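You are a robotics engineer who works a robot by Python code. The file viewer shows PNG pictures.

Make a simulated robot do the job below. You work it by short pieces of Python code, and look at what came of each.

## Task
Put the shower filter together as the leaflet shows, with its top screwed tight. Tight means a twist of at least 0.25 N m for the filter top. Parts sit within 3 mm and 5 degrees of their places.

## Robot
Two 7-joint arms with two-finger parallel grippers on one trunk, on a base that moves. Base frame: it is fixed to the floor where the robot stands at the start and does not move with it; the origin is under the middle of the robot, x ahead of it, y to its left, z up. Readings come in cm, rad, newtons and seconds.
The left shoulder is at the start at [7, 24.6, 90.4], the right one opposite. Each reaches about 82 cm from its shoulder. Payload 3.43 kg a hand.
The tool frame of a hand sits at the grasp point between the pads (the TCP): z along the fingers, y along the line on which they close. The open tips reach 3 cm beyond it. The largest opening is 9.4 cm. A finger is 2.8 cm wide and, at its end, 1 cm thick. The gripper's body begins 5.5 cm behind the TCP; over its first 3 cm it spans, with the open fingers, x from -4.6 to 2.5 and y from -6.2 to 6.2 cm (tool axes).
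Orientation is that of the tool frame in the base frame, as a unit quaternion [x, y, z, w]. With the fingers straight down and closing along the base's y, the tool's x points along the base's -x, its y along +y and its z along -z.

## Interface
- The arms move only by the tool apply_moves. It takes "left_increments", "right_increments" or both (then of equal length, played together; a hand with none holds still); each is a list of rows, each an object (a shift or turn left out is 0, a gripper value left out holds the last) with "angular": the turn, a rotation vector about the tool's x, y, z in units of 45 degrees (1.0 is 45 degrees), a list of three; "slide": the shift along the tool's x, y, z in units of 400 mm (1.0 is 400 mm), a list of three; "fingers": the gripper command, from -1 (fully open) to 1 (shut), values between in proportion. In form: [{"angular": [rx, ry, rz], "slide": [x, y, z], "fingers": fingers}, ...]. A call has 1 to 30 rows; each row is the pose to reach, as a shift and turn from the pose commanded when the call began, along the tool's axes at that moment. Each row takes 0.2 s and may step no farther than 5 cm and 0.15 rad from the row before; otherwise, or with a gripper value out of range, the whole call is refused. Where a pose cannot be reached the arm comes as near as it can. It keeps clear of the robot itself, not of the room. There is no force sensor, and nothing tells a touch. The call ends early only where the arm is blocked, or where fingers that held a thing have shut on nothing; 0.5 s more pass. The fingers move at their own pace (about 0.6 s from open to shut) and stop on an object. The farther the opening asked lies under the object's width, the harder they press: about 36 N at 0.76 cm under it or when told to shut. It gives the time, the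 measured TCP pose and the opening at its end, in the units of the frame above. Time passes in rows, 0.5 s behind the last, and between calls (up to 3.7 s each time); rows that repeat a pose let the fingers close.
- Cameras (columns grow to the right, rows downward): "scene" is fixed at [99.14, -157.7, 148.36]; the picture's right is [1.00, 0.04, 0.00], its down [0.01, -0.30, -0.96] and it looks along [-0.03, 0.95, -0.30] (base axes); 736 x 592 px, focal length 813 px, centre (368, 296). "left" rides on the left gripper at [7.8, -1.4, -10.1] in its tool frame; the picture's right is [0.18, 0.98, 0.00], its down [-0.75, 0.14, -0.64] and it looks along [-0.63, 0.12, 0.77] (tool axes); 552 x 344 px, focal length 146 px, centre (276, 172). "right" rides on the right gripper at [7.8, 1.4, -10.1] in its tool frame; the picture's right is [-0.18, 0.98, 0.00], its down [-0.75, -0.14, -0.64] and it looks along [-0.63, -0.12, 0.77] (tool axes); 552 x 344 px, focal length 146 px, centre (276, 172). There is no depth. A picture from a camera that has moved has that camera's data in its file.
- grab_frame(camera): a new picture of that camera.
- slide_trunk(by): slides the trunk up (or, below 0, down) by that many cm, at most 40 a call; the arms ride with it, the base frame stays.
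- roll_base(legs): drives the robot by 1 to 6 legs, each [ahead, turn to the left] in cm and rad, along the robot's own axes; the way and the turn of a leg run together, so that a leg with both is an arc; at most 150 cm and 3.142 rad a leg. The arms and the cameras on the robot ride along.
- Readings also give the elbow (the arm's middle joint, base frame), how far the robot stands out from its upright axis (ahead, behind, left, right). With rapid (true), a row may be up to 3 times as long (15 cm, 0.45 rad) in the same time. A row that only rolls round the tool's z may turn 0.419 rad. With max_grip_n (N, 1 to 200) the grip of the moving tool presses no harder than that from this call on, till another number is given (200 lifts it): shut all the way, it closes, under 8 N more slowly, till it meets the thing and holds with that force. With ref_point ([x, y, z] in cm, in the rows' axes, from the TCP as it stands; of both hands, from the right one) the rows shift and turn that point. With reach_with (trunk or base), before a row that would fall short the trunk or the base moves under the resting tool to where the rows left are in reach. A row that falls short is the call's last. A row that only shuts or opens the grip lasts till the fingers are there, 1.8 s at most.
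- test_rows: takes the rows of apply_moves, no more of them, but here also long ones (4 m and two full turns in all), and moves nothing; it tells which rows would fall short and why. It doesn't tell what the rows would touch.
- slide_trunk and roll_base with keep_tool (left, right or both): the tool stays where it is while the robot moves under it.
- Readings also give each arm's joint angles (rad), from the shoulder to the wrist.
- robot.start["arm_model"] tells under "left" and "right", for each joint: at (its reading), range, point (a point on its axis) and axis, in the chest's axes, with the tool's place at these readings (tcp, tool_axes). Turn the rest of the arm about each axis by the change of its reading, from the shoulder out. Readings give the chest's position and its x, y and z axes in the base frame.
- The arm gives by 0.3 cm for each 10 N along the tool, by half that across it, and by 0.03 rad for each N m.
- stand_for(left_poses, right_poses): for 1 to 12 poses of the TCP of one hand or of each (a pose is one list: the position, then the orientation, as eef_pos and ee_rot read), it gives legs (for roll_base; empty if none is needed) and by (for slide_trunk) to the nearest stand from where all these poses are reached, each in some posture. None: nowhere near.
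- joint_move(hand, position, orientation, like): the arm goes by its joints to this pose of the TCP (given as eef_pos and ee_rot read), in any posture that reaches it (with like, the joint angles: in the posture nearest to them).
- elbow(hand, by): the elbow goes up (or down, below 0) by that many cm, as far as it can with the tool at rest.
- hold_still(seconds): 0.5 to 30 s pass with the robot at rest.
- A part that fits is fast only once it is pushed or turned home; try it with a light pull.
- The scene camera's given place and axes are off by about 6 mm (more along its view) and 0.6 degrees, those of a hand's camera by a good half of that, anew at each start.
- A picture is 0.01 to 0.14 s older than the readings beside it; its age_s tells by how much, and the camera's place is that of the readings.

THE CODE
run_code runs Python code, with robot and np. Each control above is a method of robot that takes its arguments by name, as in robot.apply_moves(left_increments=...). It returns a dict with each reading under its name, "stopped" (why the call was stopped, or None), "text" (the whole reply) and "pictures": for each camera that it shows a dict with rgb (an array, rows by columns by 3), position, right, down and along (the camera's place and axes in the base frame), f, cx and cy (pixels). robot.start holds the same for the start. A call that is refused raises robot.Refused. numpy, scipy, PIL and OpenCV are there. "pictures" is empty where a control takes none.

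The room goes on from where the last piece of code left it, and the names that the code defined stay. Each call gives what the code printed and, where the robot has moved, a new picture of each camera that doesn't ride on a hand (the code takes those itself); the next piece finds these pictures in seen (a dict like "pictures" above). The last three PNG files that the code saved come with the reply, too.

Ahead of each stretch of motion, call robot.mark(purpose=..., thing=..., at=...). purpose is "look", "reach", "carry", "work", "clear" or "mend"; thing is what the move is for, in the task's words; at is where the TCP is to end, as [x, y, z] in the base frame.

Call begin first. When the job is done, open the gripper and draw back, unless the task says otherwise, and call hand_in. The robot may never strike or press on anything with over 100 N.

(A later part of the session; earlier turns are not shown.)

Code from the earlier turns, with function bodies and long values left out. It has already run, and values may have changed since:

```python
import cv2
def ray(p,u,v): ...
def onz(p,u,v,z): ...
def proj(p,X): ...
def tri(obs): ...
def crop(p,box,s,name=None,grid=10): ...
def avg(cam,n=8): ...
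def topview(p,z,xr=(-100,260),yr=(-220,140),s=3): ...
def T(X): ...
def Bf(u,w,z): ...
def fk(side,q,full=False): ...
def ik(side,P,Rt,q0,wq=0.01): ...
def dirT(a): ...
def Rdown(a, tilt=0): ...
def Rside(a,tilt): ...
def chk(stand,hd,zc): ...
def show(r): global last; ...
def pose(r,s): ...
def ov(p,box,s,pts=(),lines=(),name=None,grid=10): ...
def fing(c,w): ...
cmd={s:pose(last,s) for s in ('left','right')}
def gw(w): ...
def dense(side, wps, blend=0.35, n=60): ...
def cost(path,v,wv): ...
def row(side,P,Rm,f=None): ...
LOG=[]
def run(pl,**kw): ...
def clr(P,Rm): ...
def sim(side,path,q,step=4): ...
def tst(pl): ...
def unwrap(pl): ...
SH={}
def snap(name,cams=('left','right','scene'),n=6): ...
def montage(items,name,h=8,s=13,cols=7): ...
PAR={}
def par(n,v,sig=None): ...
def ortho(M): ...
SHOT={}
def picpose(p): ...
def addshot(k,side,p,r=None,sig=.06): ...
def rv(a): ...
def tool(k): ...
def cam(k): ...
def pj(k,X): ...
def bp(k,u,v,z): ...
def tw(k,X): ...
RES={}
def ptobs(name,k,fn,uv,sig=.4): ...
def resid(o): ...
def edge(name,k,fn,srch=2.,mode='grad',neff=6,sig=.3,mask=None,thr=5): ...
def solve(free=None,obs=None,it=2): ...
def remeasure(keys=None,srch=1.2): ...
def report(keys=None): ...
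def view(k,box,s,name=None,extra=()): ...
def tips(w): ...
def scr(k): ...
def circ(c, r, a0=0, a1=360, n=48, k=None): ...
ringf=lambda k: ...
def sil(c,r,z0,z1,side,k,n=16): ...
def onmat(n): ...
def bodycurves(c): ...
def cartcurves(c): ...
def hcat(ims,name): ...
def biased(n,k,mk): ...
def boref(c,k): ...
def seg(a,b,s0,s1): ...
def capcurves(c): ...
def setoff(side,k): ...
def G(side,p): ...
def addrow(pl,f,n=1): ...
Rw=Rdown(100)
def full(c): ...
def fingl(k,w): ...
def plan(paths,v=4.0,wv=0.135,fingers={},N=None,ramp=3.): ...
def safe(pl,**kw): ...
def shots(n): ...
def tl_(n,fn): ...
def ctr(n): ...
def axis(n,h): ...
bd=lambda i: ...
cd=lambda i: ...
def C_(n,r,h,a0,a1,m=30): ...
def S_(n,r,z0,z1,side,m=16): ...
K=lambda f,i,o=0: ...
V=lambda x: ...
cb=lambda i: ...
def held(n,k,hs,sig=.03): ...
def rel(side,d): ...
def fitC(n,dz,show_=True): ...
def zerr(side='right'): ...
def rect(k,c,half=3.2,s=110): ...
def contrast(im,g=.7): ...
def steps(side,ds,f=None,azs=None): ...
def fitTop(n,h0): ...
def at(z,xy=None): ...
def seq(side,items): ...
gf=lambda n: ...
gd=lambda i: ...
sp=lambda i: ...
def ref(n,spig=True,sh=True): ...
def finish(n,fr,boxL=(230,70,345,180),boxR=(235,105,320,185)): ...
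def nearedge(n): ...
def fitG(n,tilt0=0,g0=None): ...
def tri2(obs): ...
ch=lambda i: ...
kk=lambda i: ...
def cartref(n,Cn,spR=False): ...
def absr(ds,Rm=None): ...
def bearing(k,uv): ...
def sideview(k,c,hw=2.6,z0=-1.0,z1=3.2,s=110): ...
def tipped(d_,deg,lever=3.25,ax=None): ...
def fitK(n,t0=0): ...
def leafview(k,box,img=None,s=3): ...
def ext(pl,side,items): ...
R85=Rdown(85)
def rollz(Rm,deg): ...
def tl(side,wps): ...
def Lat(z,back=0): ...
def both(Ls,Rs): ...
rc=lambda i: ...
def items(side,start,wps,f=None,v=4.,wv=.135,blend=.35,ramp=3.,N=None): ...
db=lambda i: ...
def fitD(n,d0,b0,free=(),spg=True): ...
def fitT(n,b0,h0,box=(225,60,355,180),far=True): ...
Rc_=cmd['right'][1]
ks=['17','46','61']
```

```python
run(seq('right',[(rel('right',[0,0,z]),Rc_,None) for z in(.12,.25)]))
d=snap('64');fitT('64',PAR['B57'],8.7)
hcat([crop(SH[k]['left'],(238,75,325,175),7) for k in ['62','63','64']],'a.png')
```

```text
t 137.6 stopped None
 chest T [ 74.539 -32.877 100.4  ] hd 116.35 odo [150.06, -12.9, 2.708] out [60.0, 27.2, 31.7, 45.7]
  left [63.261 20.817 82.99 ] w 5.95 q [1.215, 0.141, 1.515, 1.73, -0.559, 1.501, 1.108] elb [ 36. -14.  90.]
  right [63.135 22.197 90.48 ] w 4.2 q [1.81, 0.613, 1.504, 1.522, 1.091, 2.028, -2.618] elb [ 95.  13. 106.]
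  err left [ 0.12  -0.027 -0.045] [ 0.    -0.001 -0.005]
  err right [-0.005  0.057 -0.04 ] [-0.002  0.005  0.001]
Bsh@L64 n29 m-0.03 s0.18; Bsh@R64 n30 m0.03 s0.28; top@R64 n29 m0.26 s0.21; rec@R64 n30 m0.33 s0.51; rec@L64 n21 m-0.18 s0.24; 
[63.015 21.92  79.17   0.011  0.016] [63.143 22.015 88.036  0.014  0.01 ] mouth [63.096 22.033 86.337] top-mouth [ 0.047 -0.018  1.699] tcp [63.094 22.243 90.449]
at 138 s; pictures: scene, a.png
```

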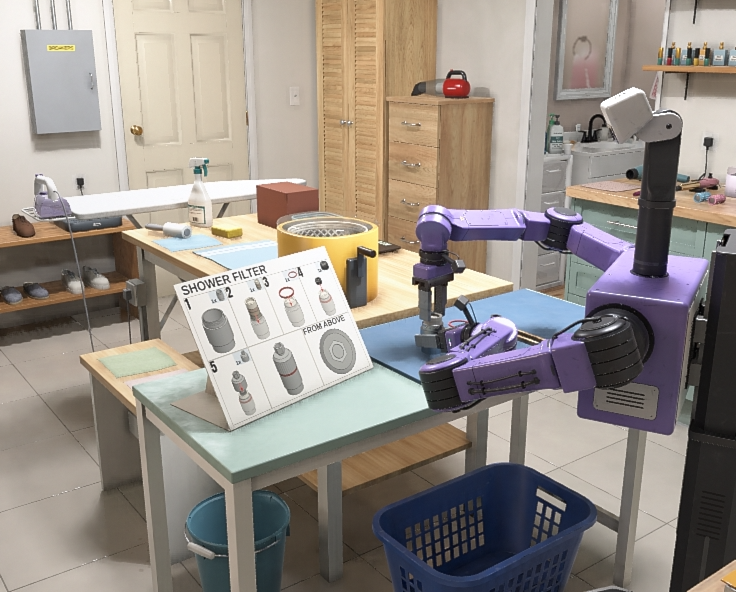

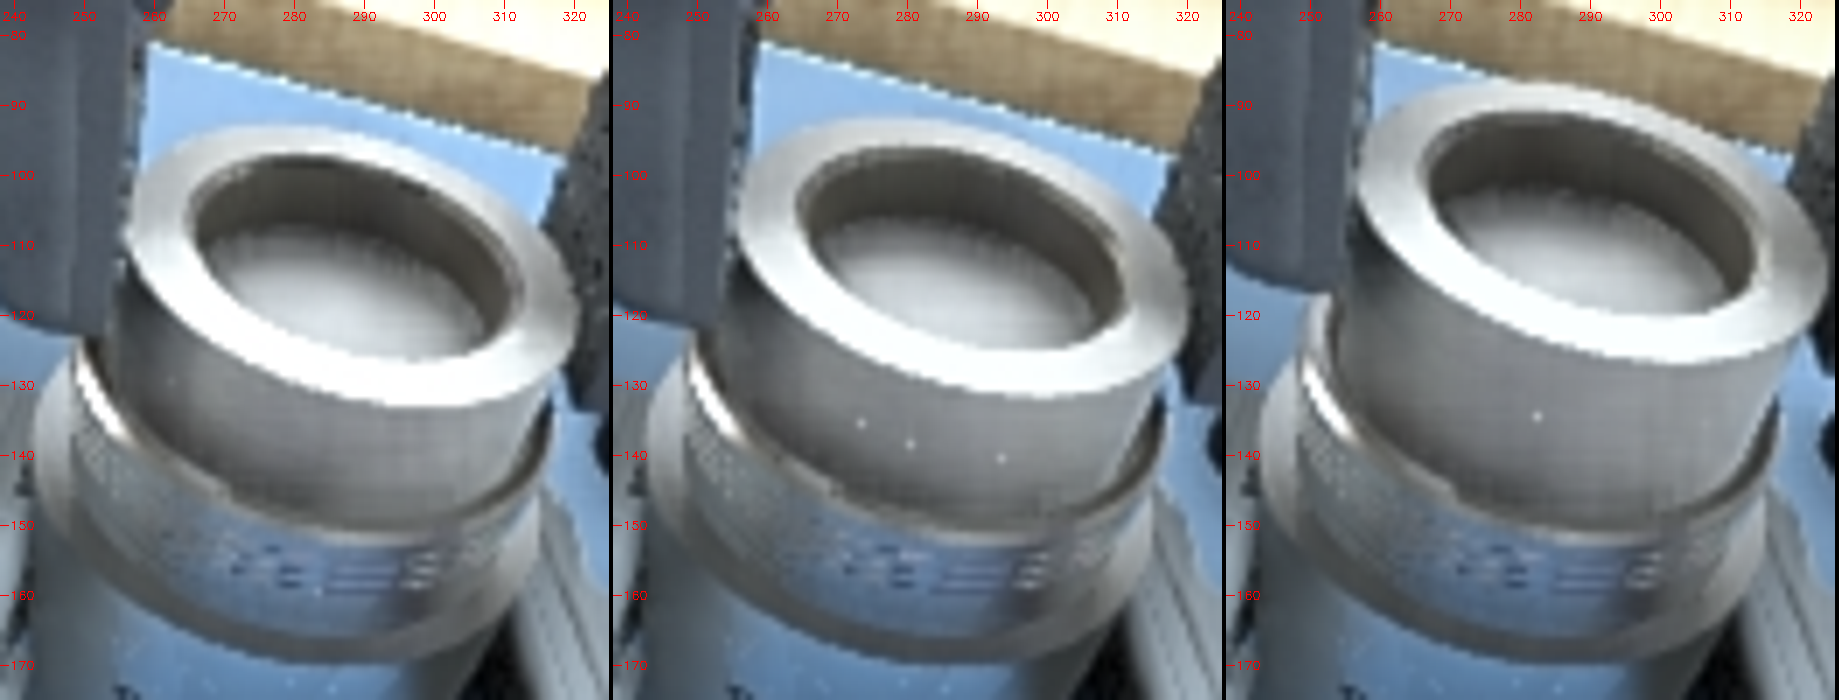

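```python
ims=[]
for k in SH:
    if k in('3','4','5','6','6b','7','8','9','10','50','51','52','53'):
        for c in('left','right'):
            if c not in SH[k]: continue
            key=c[0].upper()+k
            if key not in SHOT: shots(k)
            C=cam(key)[0];print(key,C.round(1),pj(key,[63,21.9,86.3])[0].round(0),end=' | ')
print();print(PAR['body'],PAR['B'])
crop(SH['64']['scene'],(165,245,380,435),6,'b.png');
```

```text
L3 [ 24.7 -17.1 135.7] [92. 85.] | R3 [ 64.5  -6.7 122.7] [255. 166.] | L4 [56.5 12.9 96.5] [352. 187.] | R4 [103.4  21.2 105.1] [172. 761.] | L5 [54.3 21.9 92.9] [486. 377.] | R5 [103.6  22.5  98.6] [219. 528.] | L6 [60.5 15.6 94.3] [309. 177.] | R6 [ 90.6  21.6 107.2] [ 1749. -2764.] | L6b [60.6 15.6 94.3] [307. 177.] | R6b [ 90.6  21.7 107.1] [ 1766. -2808.] | L7 [62.7 13.  92.7] [285. 127.] | R7 [96.7 21.6 96.3] [ 47. 563.] | R8 [96.4 21.7 99.3] [-32. 716.] | L9 [62.7 13.  92.7] [284. 127.] | R9 [ 63.1  14.2 104.4] [277. 128.] | L10 [62.7 12.9 92.6] [285. 127.] | R10 [ 62.9  14.  103.4] [274. 132.] | L50 [62.8 12.9 92.8] [283. 128.] | R50 [78.9 24.2 91.8] [14481. -8013.] | L51 [62.8 12.9 92.8] [283. 128.] | R51 [ 63.1  14.2 103.7] [277. 131.] | L52 [63.  10.8 96.8] [270. 181.] | R52 [ 63.   14.1 103.7] [277. 132.] | L53 [65.9 11.3 84.5] [293.  91.] | R53 [ 63.   14.1 111.3] [276. 112.] | 
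[53.15  30.789] [62.945 21.883 79.135  0.007  0.004]
at 138 s; pictures: b.png
```

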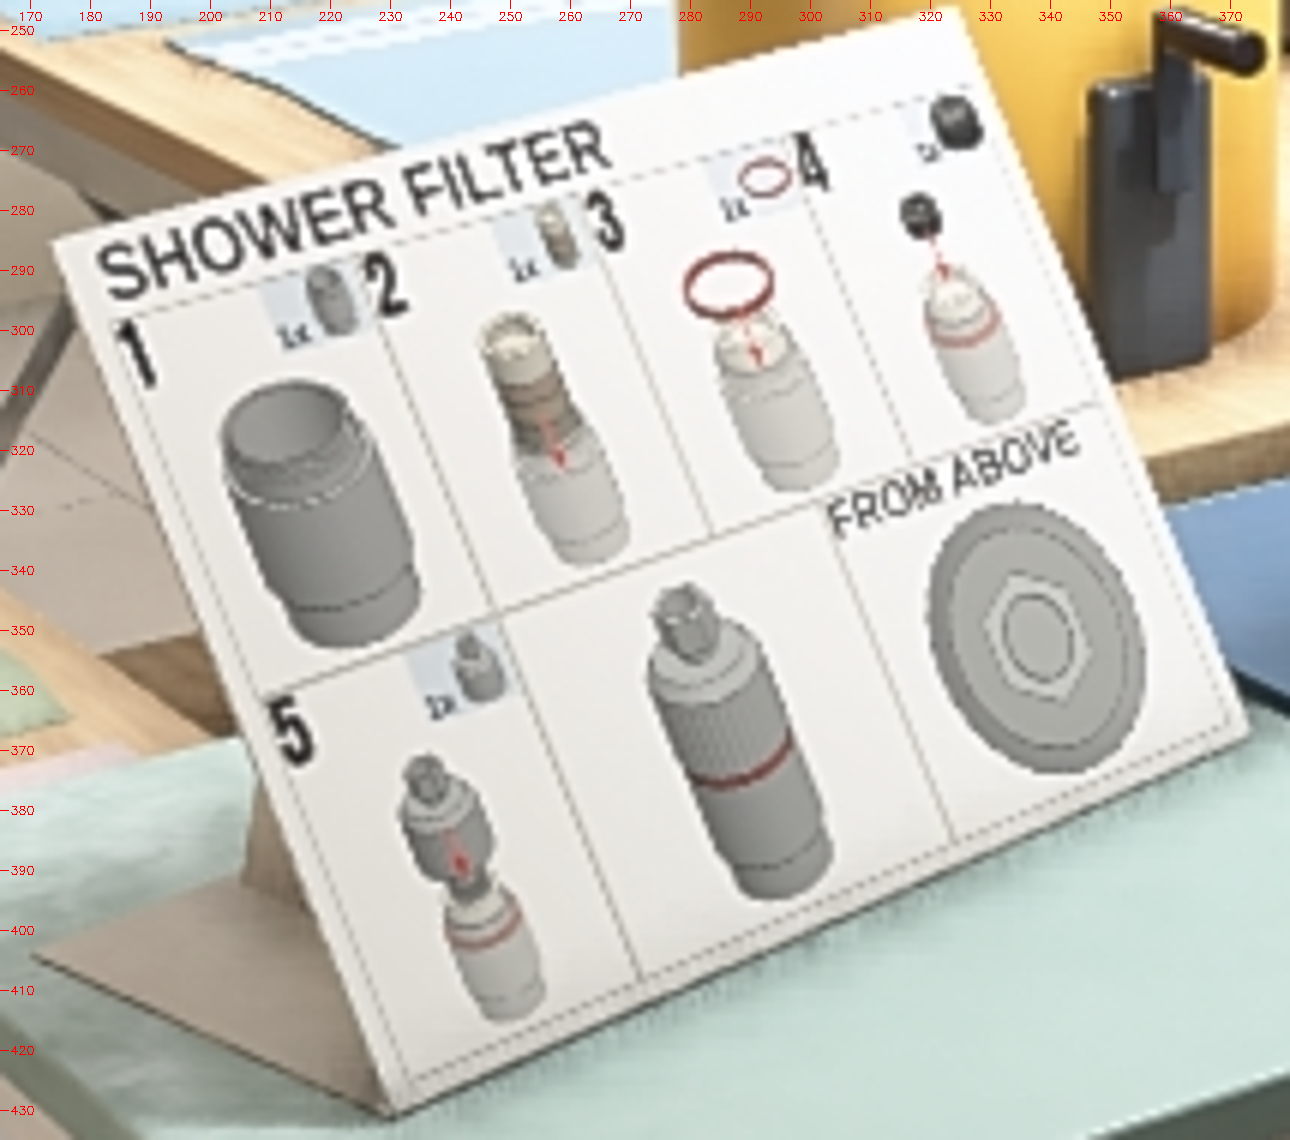

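```python
hcat([contrast(crop(SH['6']['left'],(245,90,320,160),8),.5),contrast(crop(SH['56']['left'],(245,95,320,160),8),.5),contrast(crop(SH['54']['right'],(250,80,300,125),12),.5)],'a.png')
im=avg('scene',40)['rgb']
src=np.float32([[173.5,285.3],[324.5,246.2],[373.5,367.5],[230.3,431]])-.5
cor=[PAR['leafTL'],PAR['leafTR'],PAR['leafBR']];print(cor,np.linalg.norm(cor[0]-cor[1]),np.linalg.norm(cor[1][:3]-np.r_[cor[2],79.][:3]))
Wd,Hd=2970,2100
Hm=cv2.getPerspectiveTransform(src,np.float32([[0,0],[Wd,0],[Wd,Hd],[0,Hd]]))
o=cv2.warpPerspective(im,Hm,(Wd,Hd),flags=cv2.INTER_LANCZOS4)
o2=np.clip((o.astype(float)-120)*2,0,255).astype(np.uint8)
hcat([crop(o2,(1650,450,2050,1200),2,grid=50),crop(o2,(2350,450,2750,1200),2,grid=50)],'b.png')
```

```text
[array([  2.508,  28.586, 104.418]), array([ 43.692,  38.447, 104.374]), array([46.9  , 23.693, 78.177])] 42.34793392848303 30.236410385973464
at 138 s; pictures: a.png, b.png
```

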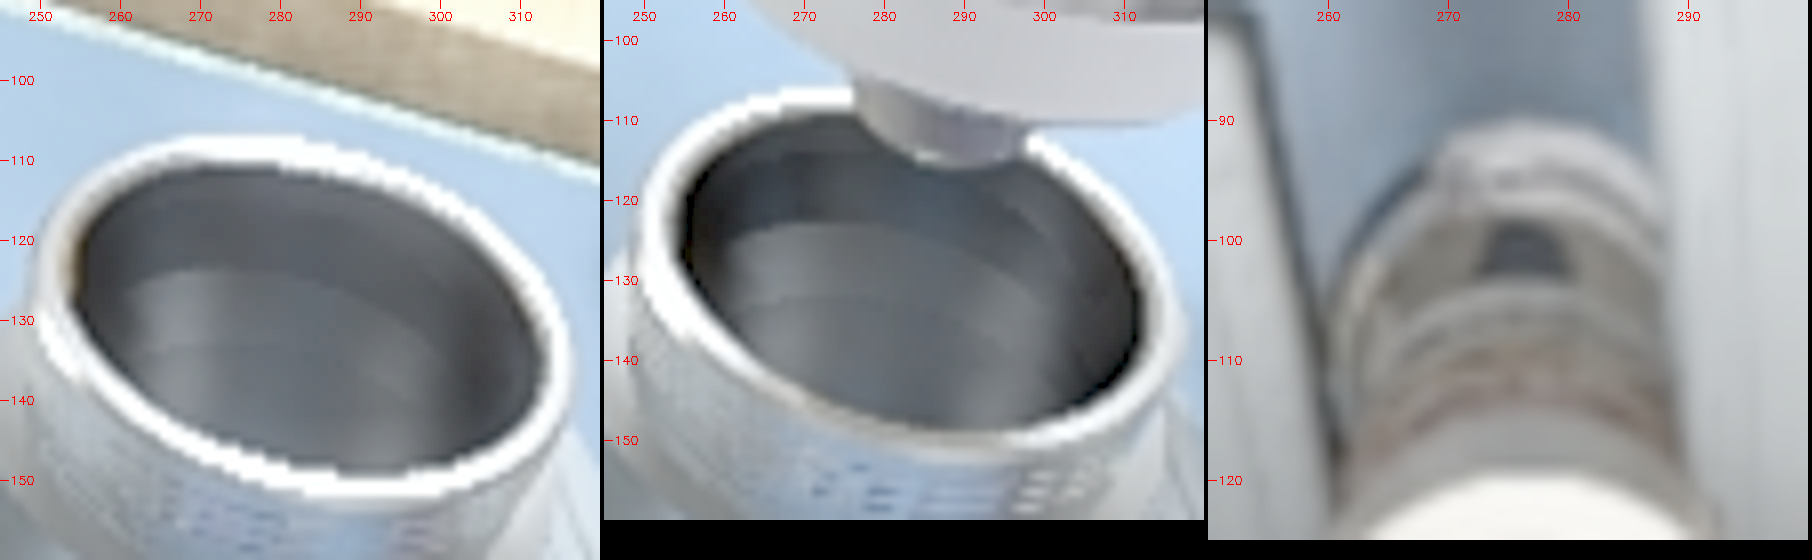

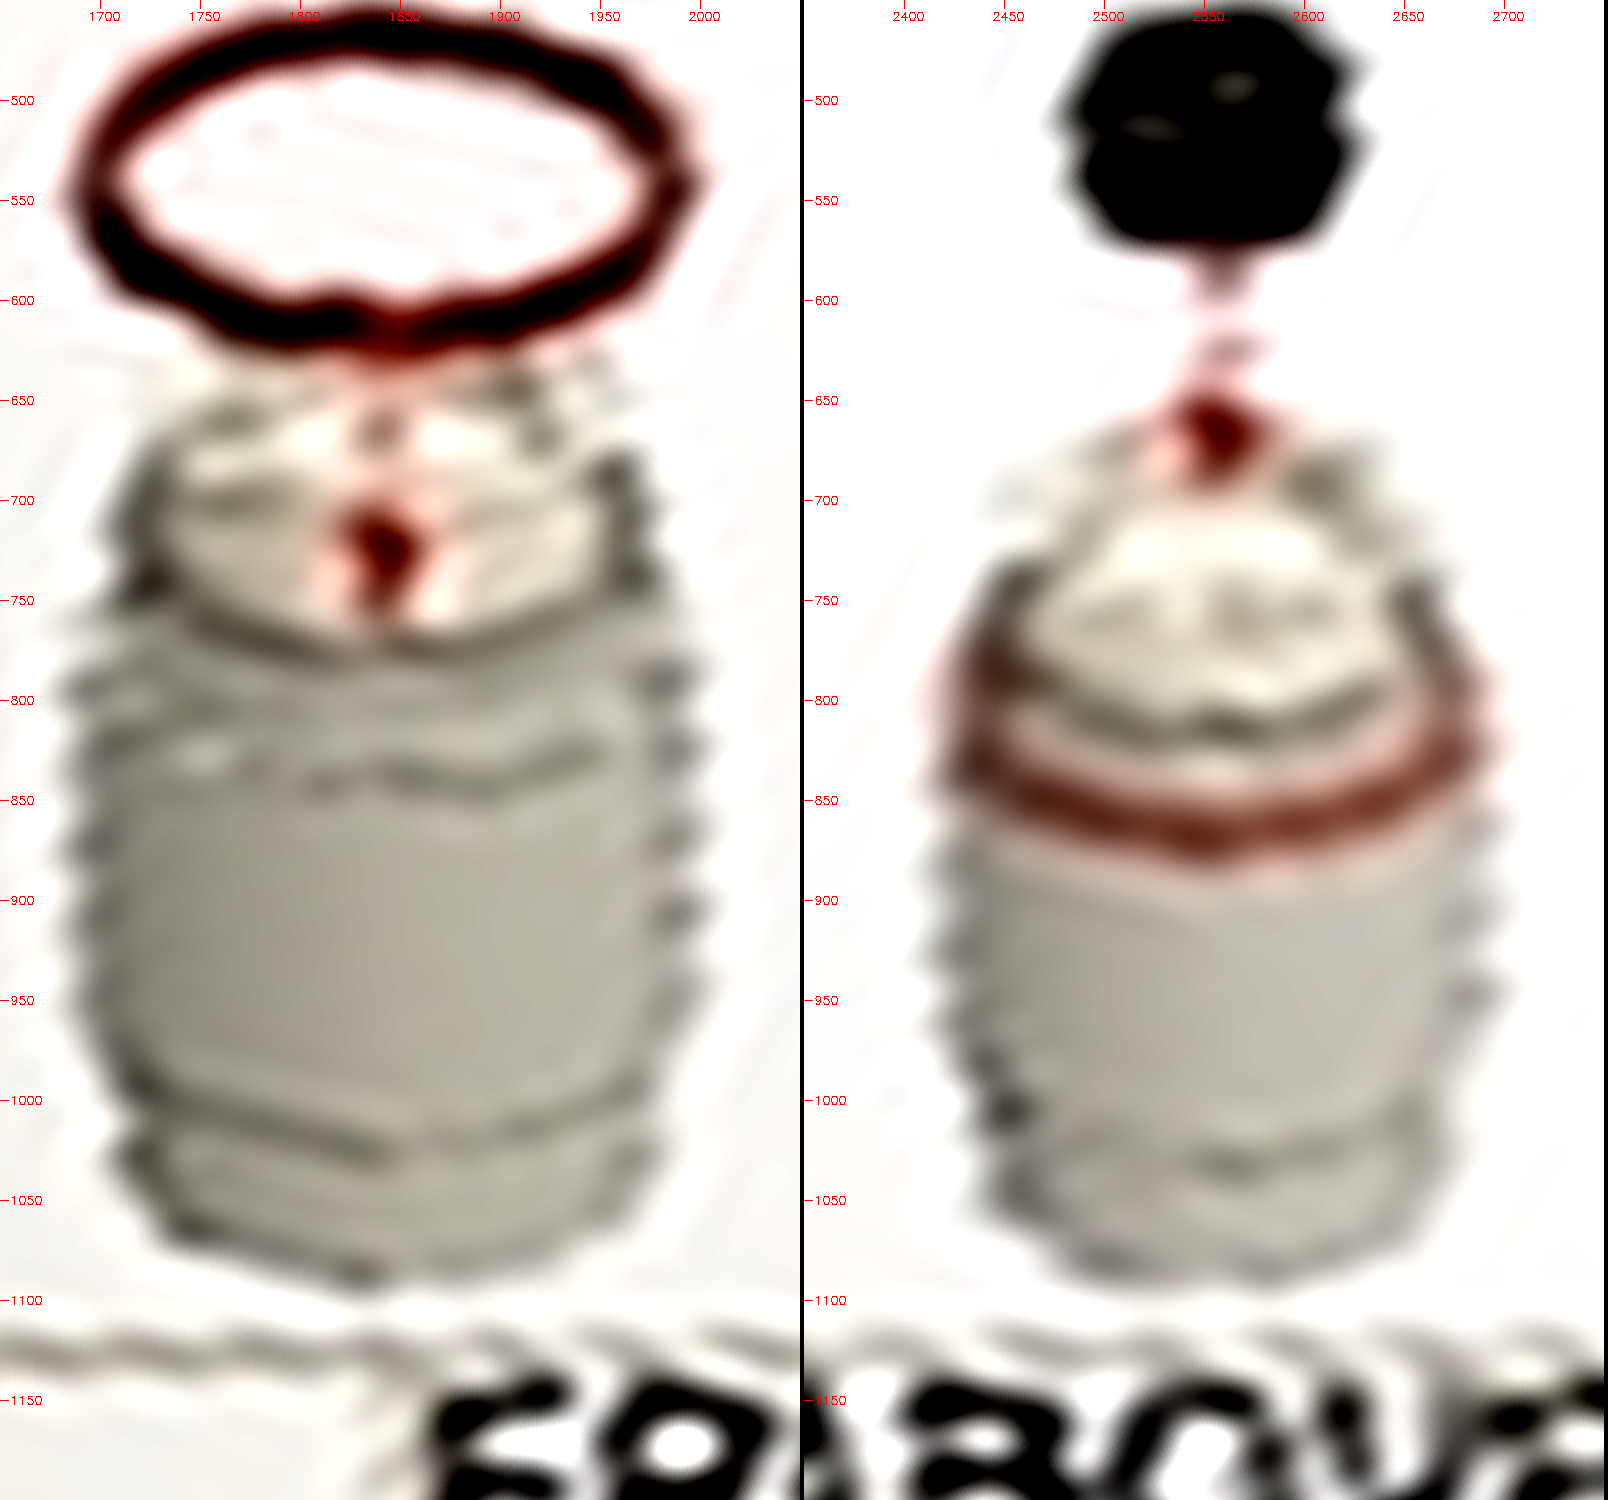

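```python
robot.mark(purpose='work',thing='cartridge',at=[float(x) for x in rel('right',[0,0,-.5])])
run(seq('right',[(rel('right',[0,0,z]),Rc_,None) for z in(.6,1.2,.7,0.05,-.45,-.85,-1.2)]))
d=snap('65');fitT('65',PAR['B57'],8.55)
# ring and cap in the resting pictures
hcat([crop(d['left'],(300,90,460,190),6),crop(d['scene'],(435,305,495,345),12)],'b.png')
print(pj('L65',[[80.9,31.8,79.4],[70.95,31.4,80],[79.8,18.2,82]]),pj('R65',[[80.9,31.8,79.4],[70.95,31.4,80],[79.8,18.2,82]]))
```

```text
t 139.3 stopped None
 chest T [ 74.498 -33.024 100.61 ] hd 116.34 odo [150.06, -12.9, 2.708] out [60.0, 27.2, 31.7, 45.6]
  left [63.243 20.794 82.98 ] w 5.94 q [1.211, 0.143, 1.515, 1.726, -0.562, 1.497, 1.115] elb [ 36. -14.  90.]
  right [63.121 22.196 90.01 ] w 4.2 q [1.785, 0.607, 1.52, 1.522, 1.061, 2.032, -2.615] elb [ 95.  13. 106.]
  err left [ 0.101 -0.051 -0.055] [-0.003 -0.002 -0.008]
  err right [-0.019  0.056  0.69 ] [ 0.004 -0.001  0.003]
Bsh@L65 n30 m-0.10 s0.34; Bsh@R65 n29 m0.07 s0.13; top@R65 n30 m0.13 s0.29; rec@R65 n28 m0.11 s0.37; rec@L65 n22 m0.16 s0.42; 
[62.978 21.872 79.169  0.01   0.015] [63.106 21.852 87.736  0.016  0.005] mouth [63.052 21.979 86.337] top-mouth [ 0.054 -0.127  1.399] tcp [63.018 22.198 89.957]
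[[392.389 155.074]
 [334.145 137.626]
 [455.251 244.82 ]] [[179.624 175.289]
 [232.666 175.522]
 [124.097  97.342]]
at 139 s; pictures: scene, a.png, b.png
```

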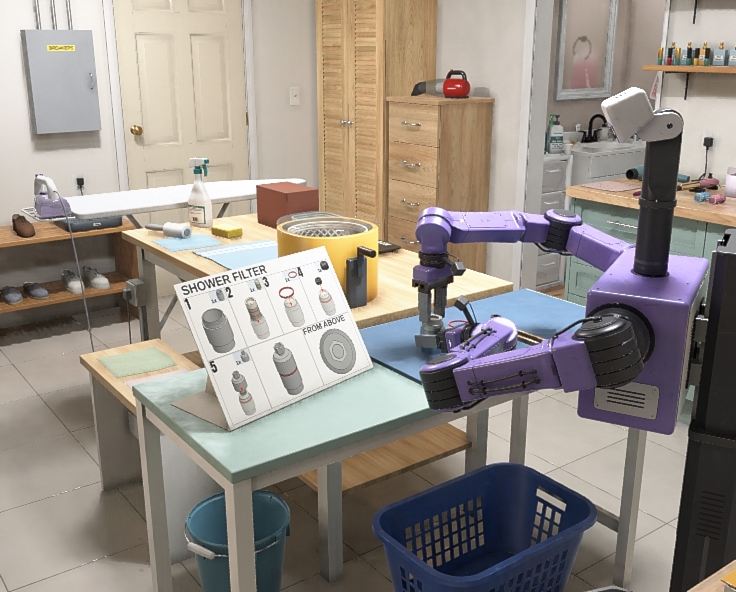

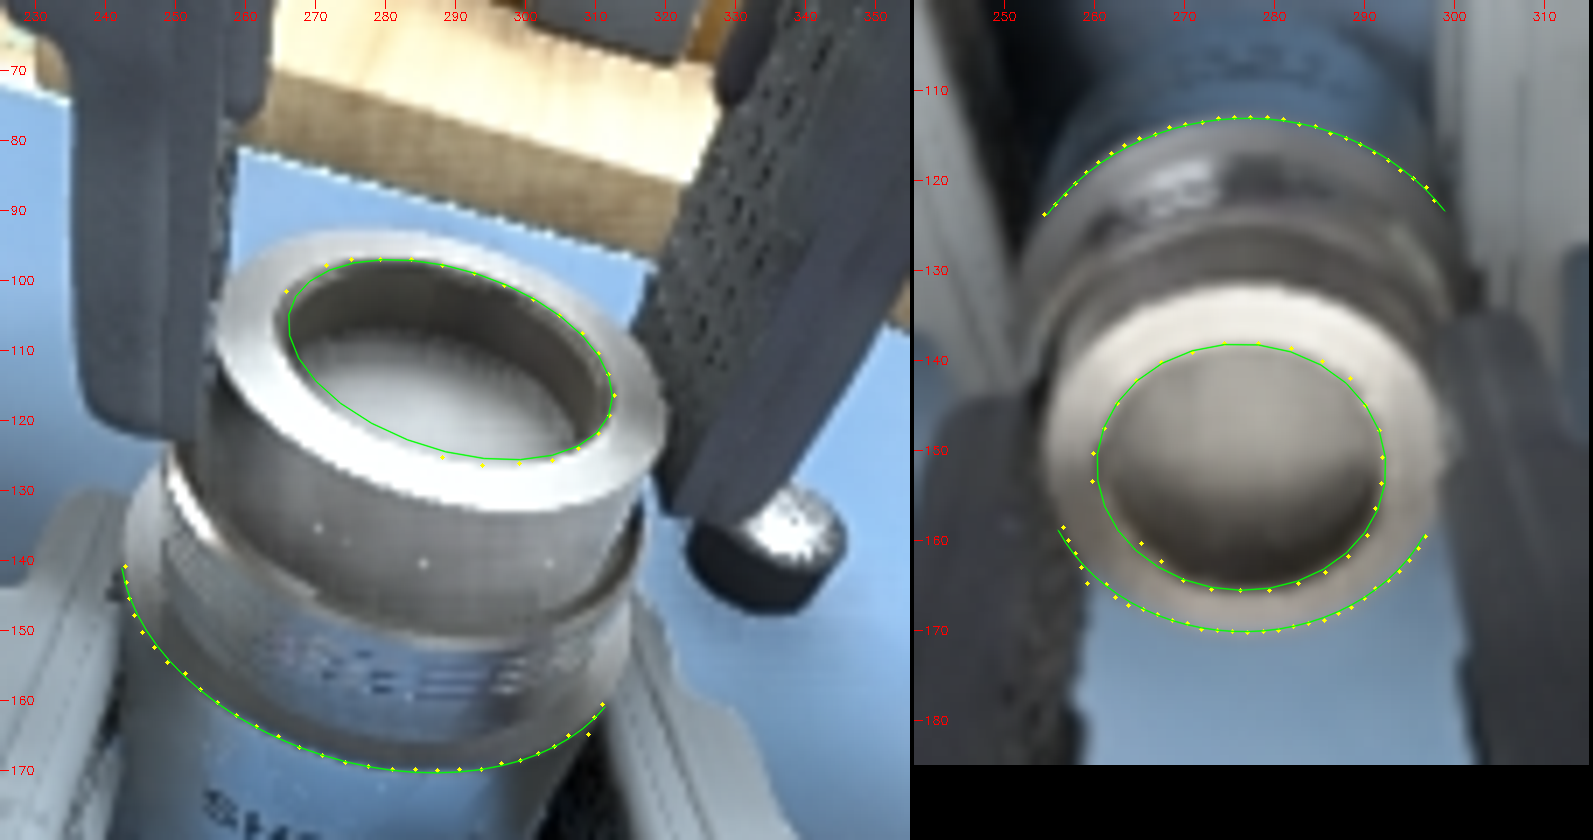

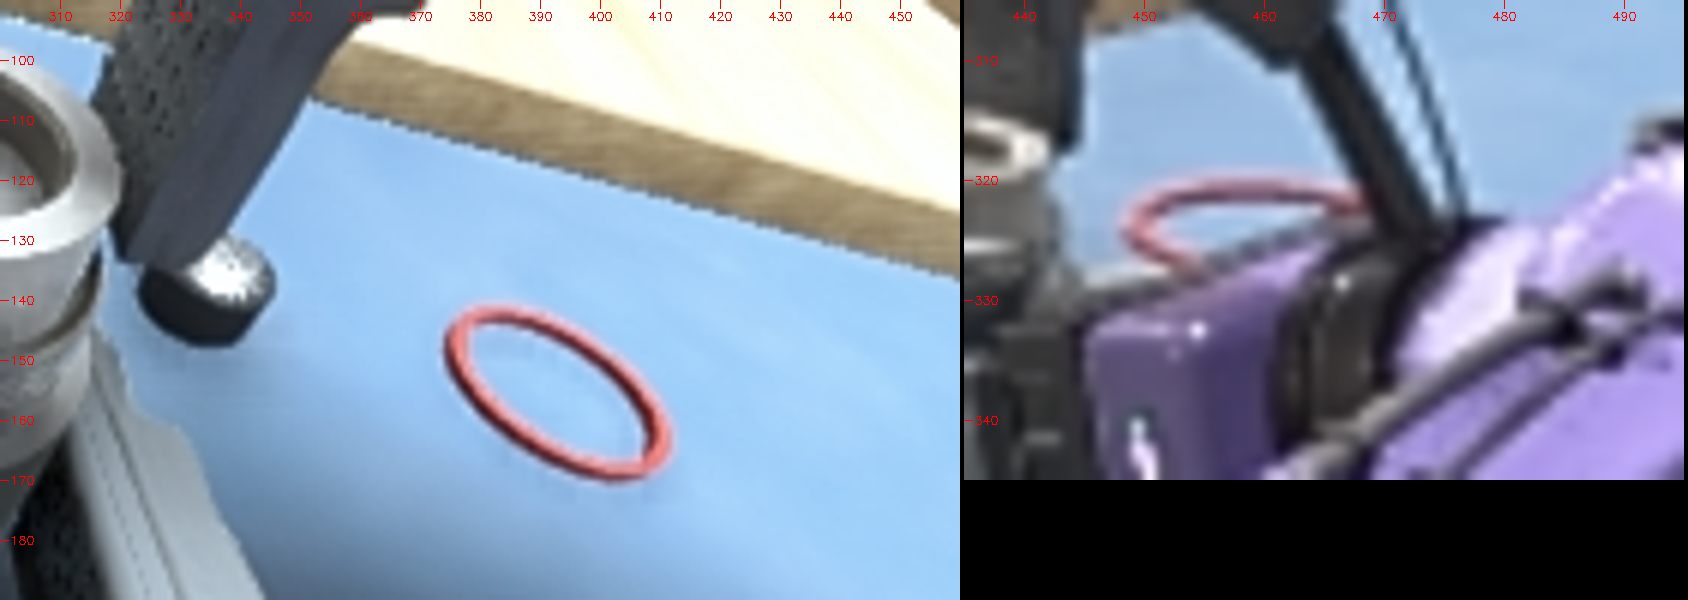

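```python
par('Gm',[80.9,31.8,79.1,0,0],[.5,.5,.01,1e-4,1e-4]);par('gm',[2.72,.25],[.05,.08]);gm=lambda i:PAR['gm'][i]
keys=[]
for k in('R50','L65','R65','R56'):
    edge('gmid',k,C_('Gm',K(gm,0),K(gm,1),-180,180,48),4,mode='red',thr=20,neff=8);keys.append('gmid@'+k)
for k in keys:
    solve(['Gm'],[k]);print(k,PAR['Gm'])
solve(['Gm','gm','sh_R50','sh_R65','sh_L65','sh_R56'],keys);report(keys);print(PAR['Gm'],PAR['gm'],tool('R50')[0],T(SH['50']['cmd']['right'][0]))
hcat([view('R50',(230,105,325,175),8),view('R65',(80,60,215,200),6)],'a.png')
for k in keys: del RES[k]
for i,(c,r) in enumerate(LOG):
    print(i,r['time_s'],T(c['right'][0]).round(2),T(r['right_eef_pos']).round(2),r['right_grip_width']) if 30<r['time_s']<75 else None
```

```text
gmid@R50 [80.82  31.878 79.101 -0.    -0.   ]
gmid@L65 [81.098 32.038 79.1   -0.    -0.   ]
gmid@R65 [80.902 31.966 79.1    0.     0.   ]
gmid@R56 [80.89  31.947 79.1    0.     0.   ]
gmid@R50 n48 m0.04 s0.08; gmid@L65 n48 m-0.01 s0.14; gmid@R65 n48 m0.01 s0.09; gmid@R56 n48 m-0.05 s0.09; 
[80.85  31.86  79.101  0.    -0.   ] [2.699 0.332] [80.868 31.82  82.182] [81.   31.75 82.2 ]
1 31.5 [111.29  23.82  88.88] [111.28  23.96  89.05] 1.48
2 33.2 [63.13 22.1  96.98] [97.02 26.05 97.47] 0.01
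3 36.7 [103.5   25.39  86.78] [103.39  25.51  86.68] 4.2
4 37.8 [103.    25.59  89.78] [102.95  25.76  89.7 ] 4.2
5 42.1 [63.   22.   94.88] [63.01 22.04 94.84] 4.2
6 43.3 [62.95 21.86 93.08] [62.73 21.77 93.9 ] 4.2
7 44.6 [63.12 21.86 93.8 ] [63.09 21.77 93.8 ] 4.19
8 45.7 [63.07 21.89 93.1 ] [63.07 21.74 93.81] 4.19
9 46.8 [63.03 21.89 93.92] [62.96 21.95 93.98] 4.19
10 48.3 [63.17 21.89 93.47] [63.11 21.9  93.8 ] 4.19
11 49.1 [63.03 21.92 93.61] [63.05 21.91 93.55] 4.19
12 50.3 [63.03 21.92 92.81] [62.94 21.95 92.8 ] 4.19
13 51.8 [63.03 21.92 89.46] [62.82 21.9  89.56] 4.19
14 53.0 [63.03 21.92 90.06] [63.05 21.84 90.1 ] 5.19
15 55.1 [63.02 21.92 89.75] [62.95 21.77 90.58] 2.28
16 58.6 [108.99  41.34  84.13] [109.04  41.28  84.22] 7.19
17 60.9 [108.97  41.28  82.03] [108.84  41.31  82.25] 5.71
18 62.0 [108.67  40.88  84.23] [108.62  40.89  84.28] 5.71
19 66.5 [63.04 21.83 89.75] [63.12 21.85 89.85] 5.71
20 67.3 [63.08 21.71 89.43] [63.18 21.69 89.48] 5.71
21 68.2 [63.11 21.71 88.95] [62.99 21.73 89.07] 5.71
22 69.3 [63.11 21.9  88.67] [63.04 21.77 88.75] 5.71
23 70.9 [63.11 21.97 88.25] [62.94 21.99 88.36] 5.71
24 72.1 [63.11 21.89 87.75] [63.07 21.75 87.74] 6.59
at 139 s; pictures: a.png
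```

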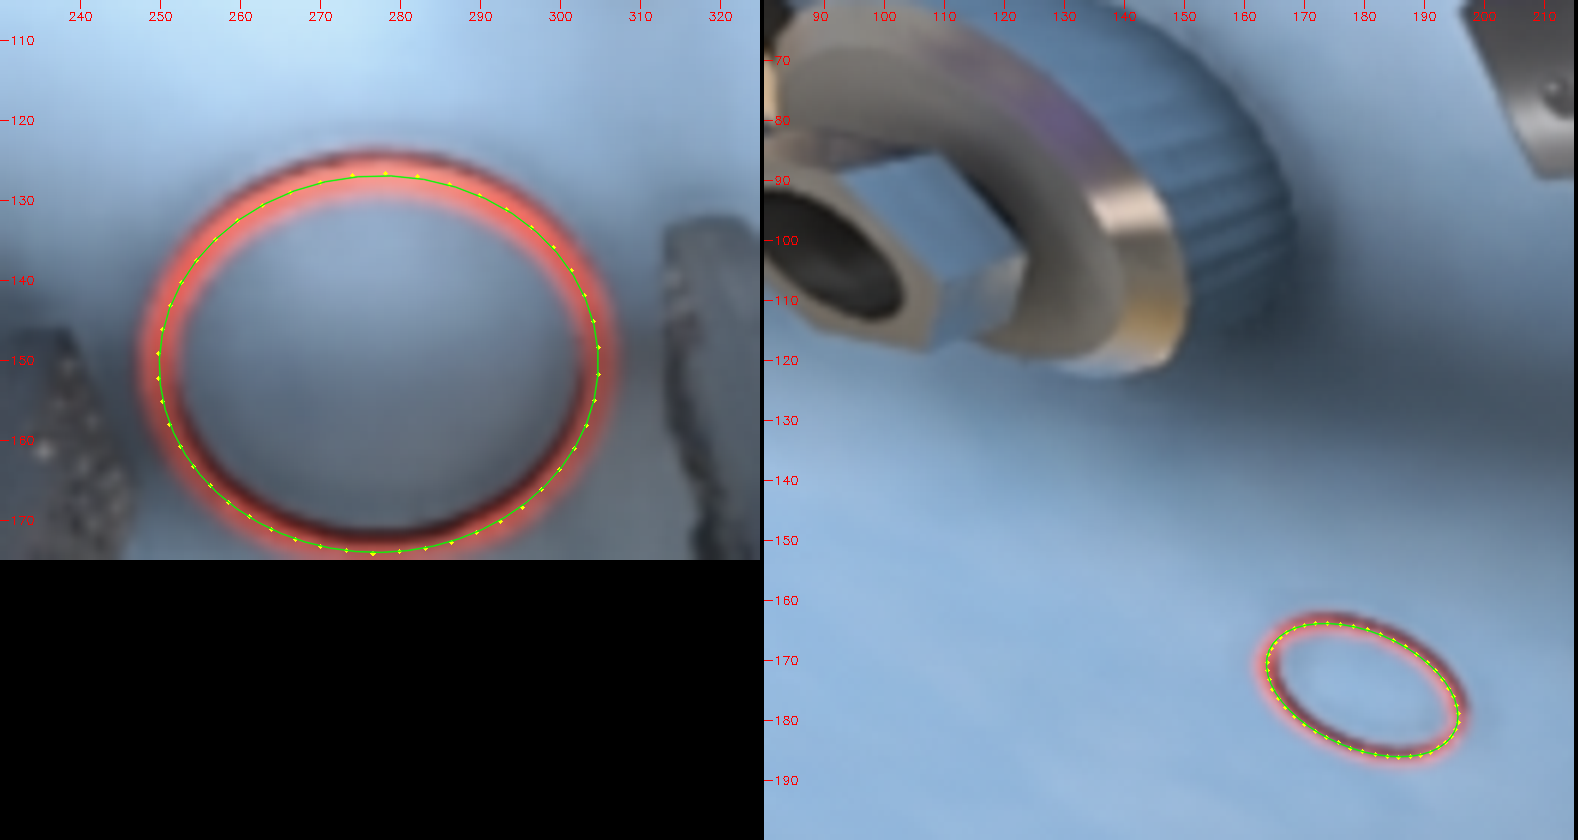

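```python
c0=T(cmd['right'][0])[:2];gxy=(80.95,31.8);f=gw(6.8)
robot.mark(purpose='clear',thing='cartridge',at=[float(x) for x in at(90.0,c0)])
run(seq('right',[(at(89.95,c0),Rw,None),(at(89.95,c0),Rw,gw(5.4))]))
robot.mark(purpose='reach',thing='red ring',at=[float(x) for x in at(82.15,gxy)])
it=items('right',cmd['right'],[(at(94,c0),Rw),(at(88,gxy),R85),(at(82.5,gxy),R85)],f,v=3.8,blend=.5)
it+=[(at(82.05,gxy),R85,f),(at(82.05,gxy),R85,f),(at(82.05,gxy),R85,1.)]
for P,_,_ in it: print(T(P).round(1),end=' ')
safe(seq('right',it),max_grip_n=8)
d=snap('66')
hcat([crop(d['left'],(340,100,450,190),7),crop(d['right'],(225,105,330,190),8)],'a.png')
```

```text
t 140.0 stopped None
 chest T [ 74.545 -32.869 100.55 ] hd 116.35 odo [150.07, -12.9, 2.708] out [60.0, 27.2, 31.7, 45.7]
  left [63.255 20.809 82.99 ] w 5.94 q [1.215, 0.141, 1.515, 1.728, -0.56, 1.501, 1.11] elb [ 36. -14.  90.]
  right [63.055 22.082 89.93 ] w 5.38 q [1.782, 0.613, 1.522, 1.524, 1.068, 2.028, -2.615] elb [ 95.  13. 106.]
  err left [ 0.113 -0.035 -0.045] [-0.001 -0.002 -0.004]
  err right [-0.085 -0.058 -0.02 ] [-0.     0.004  0.003]
[63.1 22.1 91.2] [63.6 22.4 93.4] [66.7 24.1 92.8] [69.7 25.7 91.8] [72.8 27.4 90.7] [75.8 29.  89.7] [78.9 30.7 88.7] [80.9 31.8 86.1] [81.  31.8 83.7] [81.  31.8 82.5] [81.  31.8 82. ] [81.  31.8 82. ] [81.  31.8 82. ] {'right_increments': 13} every row is in reach
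t 143.7 stopped None
 chest T [ 74.519 -33.079 100.4  ] hd 116.34 odo [150.06, -12.9, 2.708] out [59.9, 27.2, 31.7, 54.7]
  left [63.255 20.809 82.99 ] w 5.94 q [1.216, 0.141, 1.515, 1.73, -0.559, 1.501, 1.108] elb [ 36. -14.  90.]
  right [80.827 31.747 82.26 ] w 5.66 q [1.709, 1.026, 1.408, 1.532, 1.056, 1.854, -2.683] elb [107.  10. 102.]
  err left [ 0.113 -0.035 -0.045] [-0.002 -0.001 -0.003]
  err right [-0.123 -0.053  0.21 ] [-0.002  0.001  0.001]
at 144 s; pictures: scene, a.png
```

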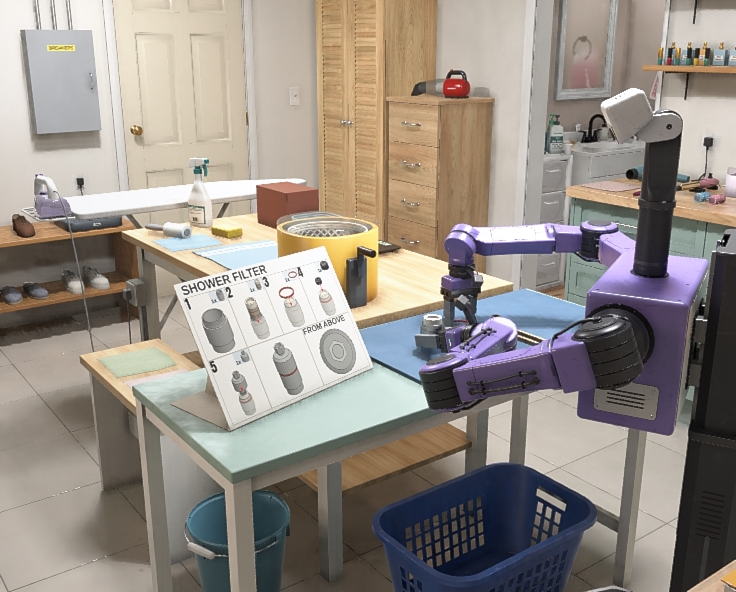

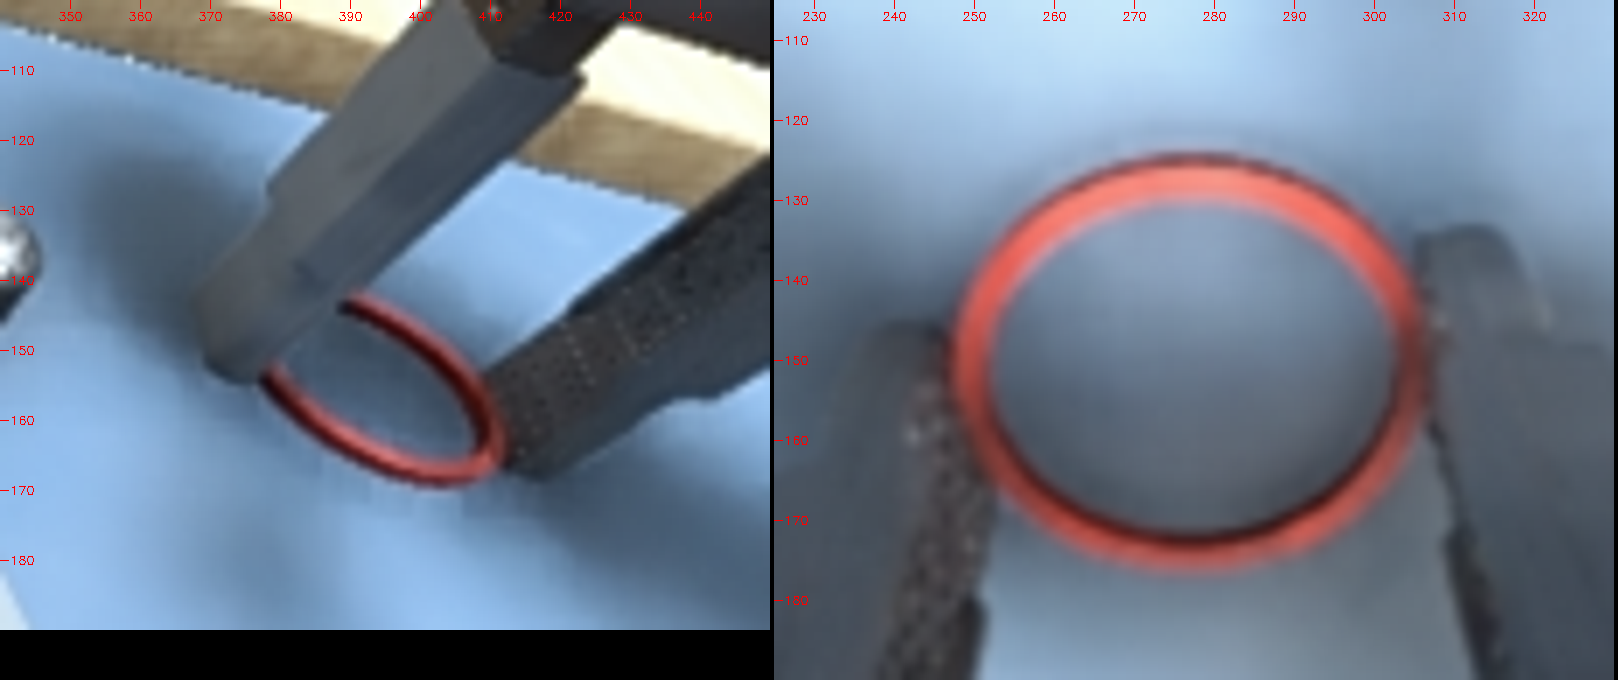

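```python
c1=(63.15,21.97)
robot.mark(purpose='carry',thing='red ring',at=[float(x) for x in at(88.0,c1)])
it=items('right',cmd['right'],[(at(88,(80.2,31.4)),R85),(at(94.5,c1),Rw),(at(91.3,c1),Rw)],None,v=3.4,blend=.55)
it+=[(at(z,c1),Rw,None) for z in(90.5,89.85)]
for P,_,_ in it: print(T(P).round(1),end=' ')
safe(seq('right',it))
d=snap('67')
def fitG2(n,t0=(0,0),g0=None):
    shots(n);L,Rr='L'+n,'R'+n;Bn,Gn,Dn='B'+n,'G'+n,'D'+n
    par(Bn,PAR['B61'],[.1,.1,.03,.005,.005]);par(Dn,PAR['D61'],[.1,.1,.03,.005,.005])
    edge('rec',Rr,C_(Dn,K(rc,1),V(0),-180,180),1.5);edge('rec',L,C_(Dn,K(rc,1),V(0),-180,180),2)
    edge('Bsh',L,C_(Bn,K(bd,2),K(bd,5),-60,60),1.5)
    par(Gn,np.r_[tw(Rr,[-.09,0,3.08])[0] if g0 is None else g0,t0],[.3,.3,.15,.05,.1])
    for k in(L,Rr): edge('it',k,C_(Gn,K(gd,0),K(gd,2),-80,80),1.8);edge('otn',k,C_(Gn,K(gd,1),K(gd,2),-50,50),1.5,neff=3)
    edge('ot1',L,C_(Gn,K(gd,1),K(gd,2),60,100),2,neff=3);edge('ot2',L,C_(Gn,K(gd,1),K(gd,2),230,290),2,neff=3)
    finish(n,[Bn,Dn,Gn,'sh_'+L,'sh_'+Rr])
    print('ring bottom - mouth',axis(Gn,0)-axis(Bn,bd(4)),'tilt',PAR[Gn][3:],'cart',PAR[Dn][:3]-axis(Bn,bd(4)),'tcp',tool(Rr)[0])
fitG2('67')
```

```text
[80.8 31.7 83.1] [80.5 31.6 85.1] [79.3 30.9 87.9] [76.9 29.5 89.3] [74.3 28.1 90.3] [71.7 26.7 91.3] [69.1 25.2 92.2] [66.5 23.8 93.2] [63.8 22.3 94.1] [63.2 22.  92.3] [63.2 22.  91.3] [63.2 22.  90.5] [63.2 22.  89.8] {'right_increments': 13} every row is in reach
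t 146.9 stopped None
 chest T [ 74.517 -33.065 100.41 ] hd 116.35 odo [150.06, -12.9, 2.708] out [59.8, 27.2, 31.7, 45.7]
  left [63.261 20.817 82.99 ] w 5.94 q [1.215, 0.143, 1.515, 1.73, -0.559, 1.501, 1.108] elb [ 36. -14.  90.]
  right [63.195 21.984 90.05 ] w 5.64 q [1.792, 0.614, 1.517, 1.534, 1.072, 2.026, -2.609] elb [ 95.  13. 106.]
  err left [ 0.12  -0.027 -0.045] [-0.001  0.002 -0.006]
  err right [0.045 0.014 0.2  ] [0.    0.    0.003]
rec@R67 n30 m0.14 s0.32; rec@L67 n30 m0.33 s0.49; Bsh@L67 n28 m-0.04 s0.16; it@L67 n27 m0.02 s0.37; otn@L67 n30 m-0.18 s0.15; it@R67 n30 m-0.02 s0.36; otn@R67 n30 m0.13 s0.17; ot1@L67 n29 m-0.09 s0.45; ot2@L67 n27 m0.03 s0.41; 
ring bottom - mouth [-0.012  0.016  0.758] tilt [0.001 0.014] cart [ 0.042 -0.137  1.367] tcp [63.109 21.977 90.034]
at 147 s; pictures: scene, a.png
```

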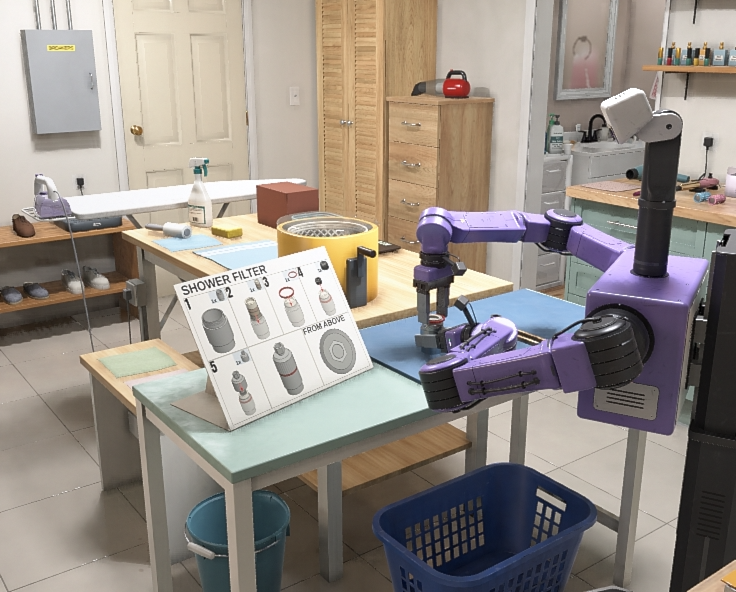

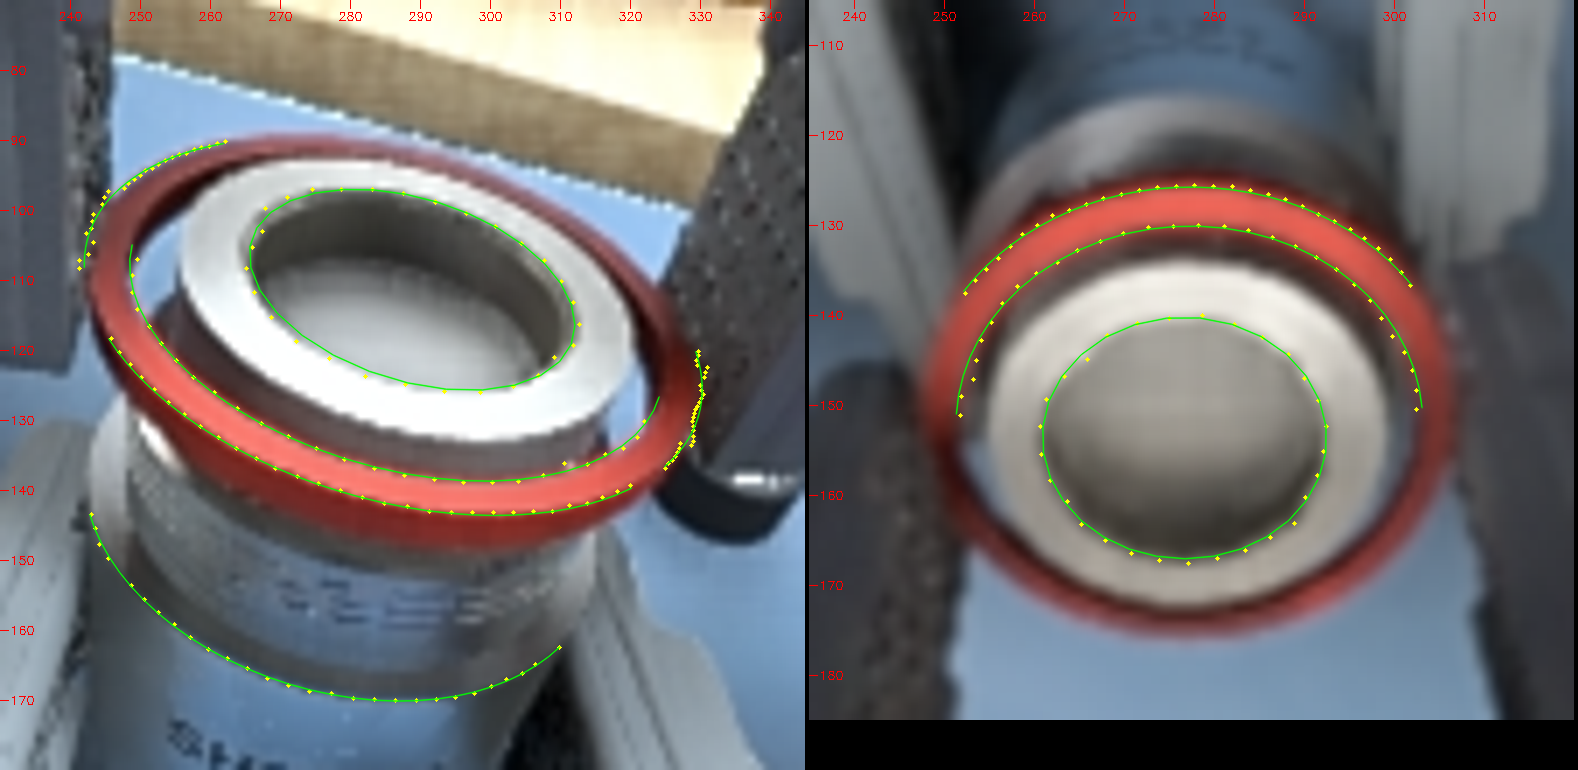

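```python
run(steps('right',[[0,.02,-.35],[.01,.02,-.65],[.01,.02,-.9],[.01,.02,-1.1]]))
d=snap('68');fitG2('68',g0=PAR['G67'][:3]+[0,0,last['right_eef_pos'][2]-90.04])
```

```text
t 148.3 stopped None
 chest T [ 74.519 -33.079 100.41 ] hd 116.34 odo [150.06, -12.9, 2.708] out [59.8, 27.2, 31.7, 45.8]
  left [63.255 20.809 82.98 ] w 5.94 q [1.215, 0.143, 1.517, 1.73, -0.557, 1.499, 1.11] elb [ 36. -14.  90.]
  right [63.028 21.887 88.91 ] w 5.67 q [1.772, 0.618, 1.513, 1.543, 1.07, 2.004, -2.594] elb [ 95.  13. 105.]
  err left [ 0.113 -0.035 -0.055] [-0.003 -0.003 -0.006]
  err right [-0.132 -0.103  0.16 ] [0.001 0.002 0.003]
rec@R68 n30 m0.03 s0.33; rec@L68 n24 m0.18 s0.44; Bsh@L68 n29 m0.03 s0.23; it@L68 n18 m-0.68 s0.67; otn@L68 n28 m0.05 s0.65; it@R68 n18 m-0.35 s1.05; otn@R68 n24 m0.08 s0.34; ot1@L68 n28 m0.17 s0.41; ot2@L68 n15 m0.11 s0.69; 
ring bottom - mouth [-0.032  0.157 -0.349] tilt [0.023 0.008] cart [-0.002 -0.127  1.362] tcp [63.05  21.992 88.942]
at 148 s; pictures: scene, a.png
```

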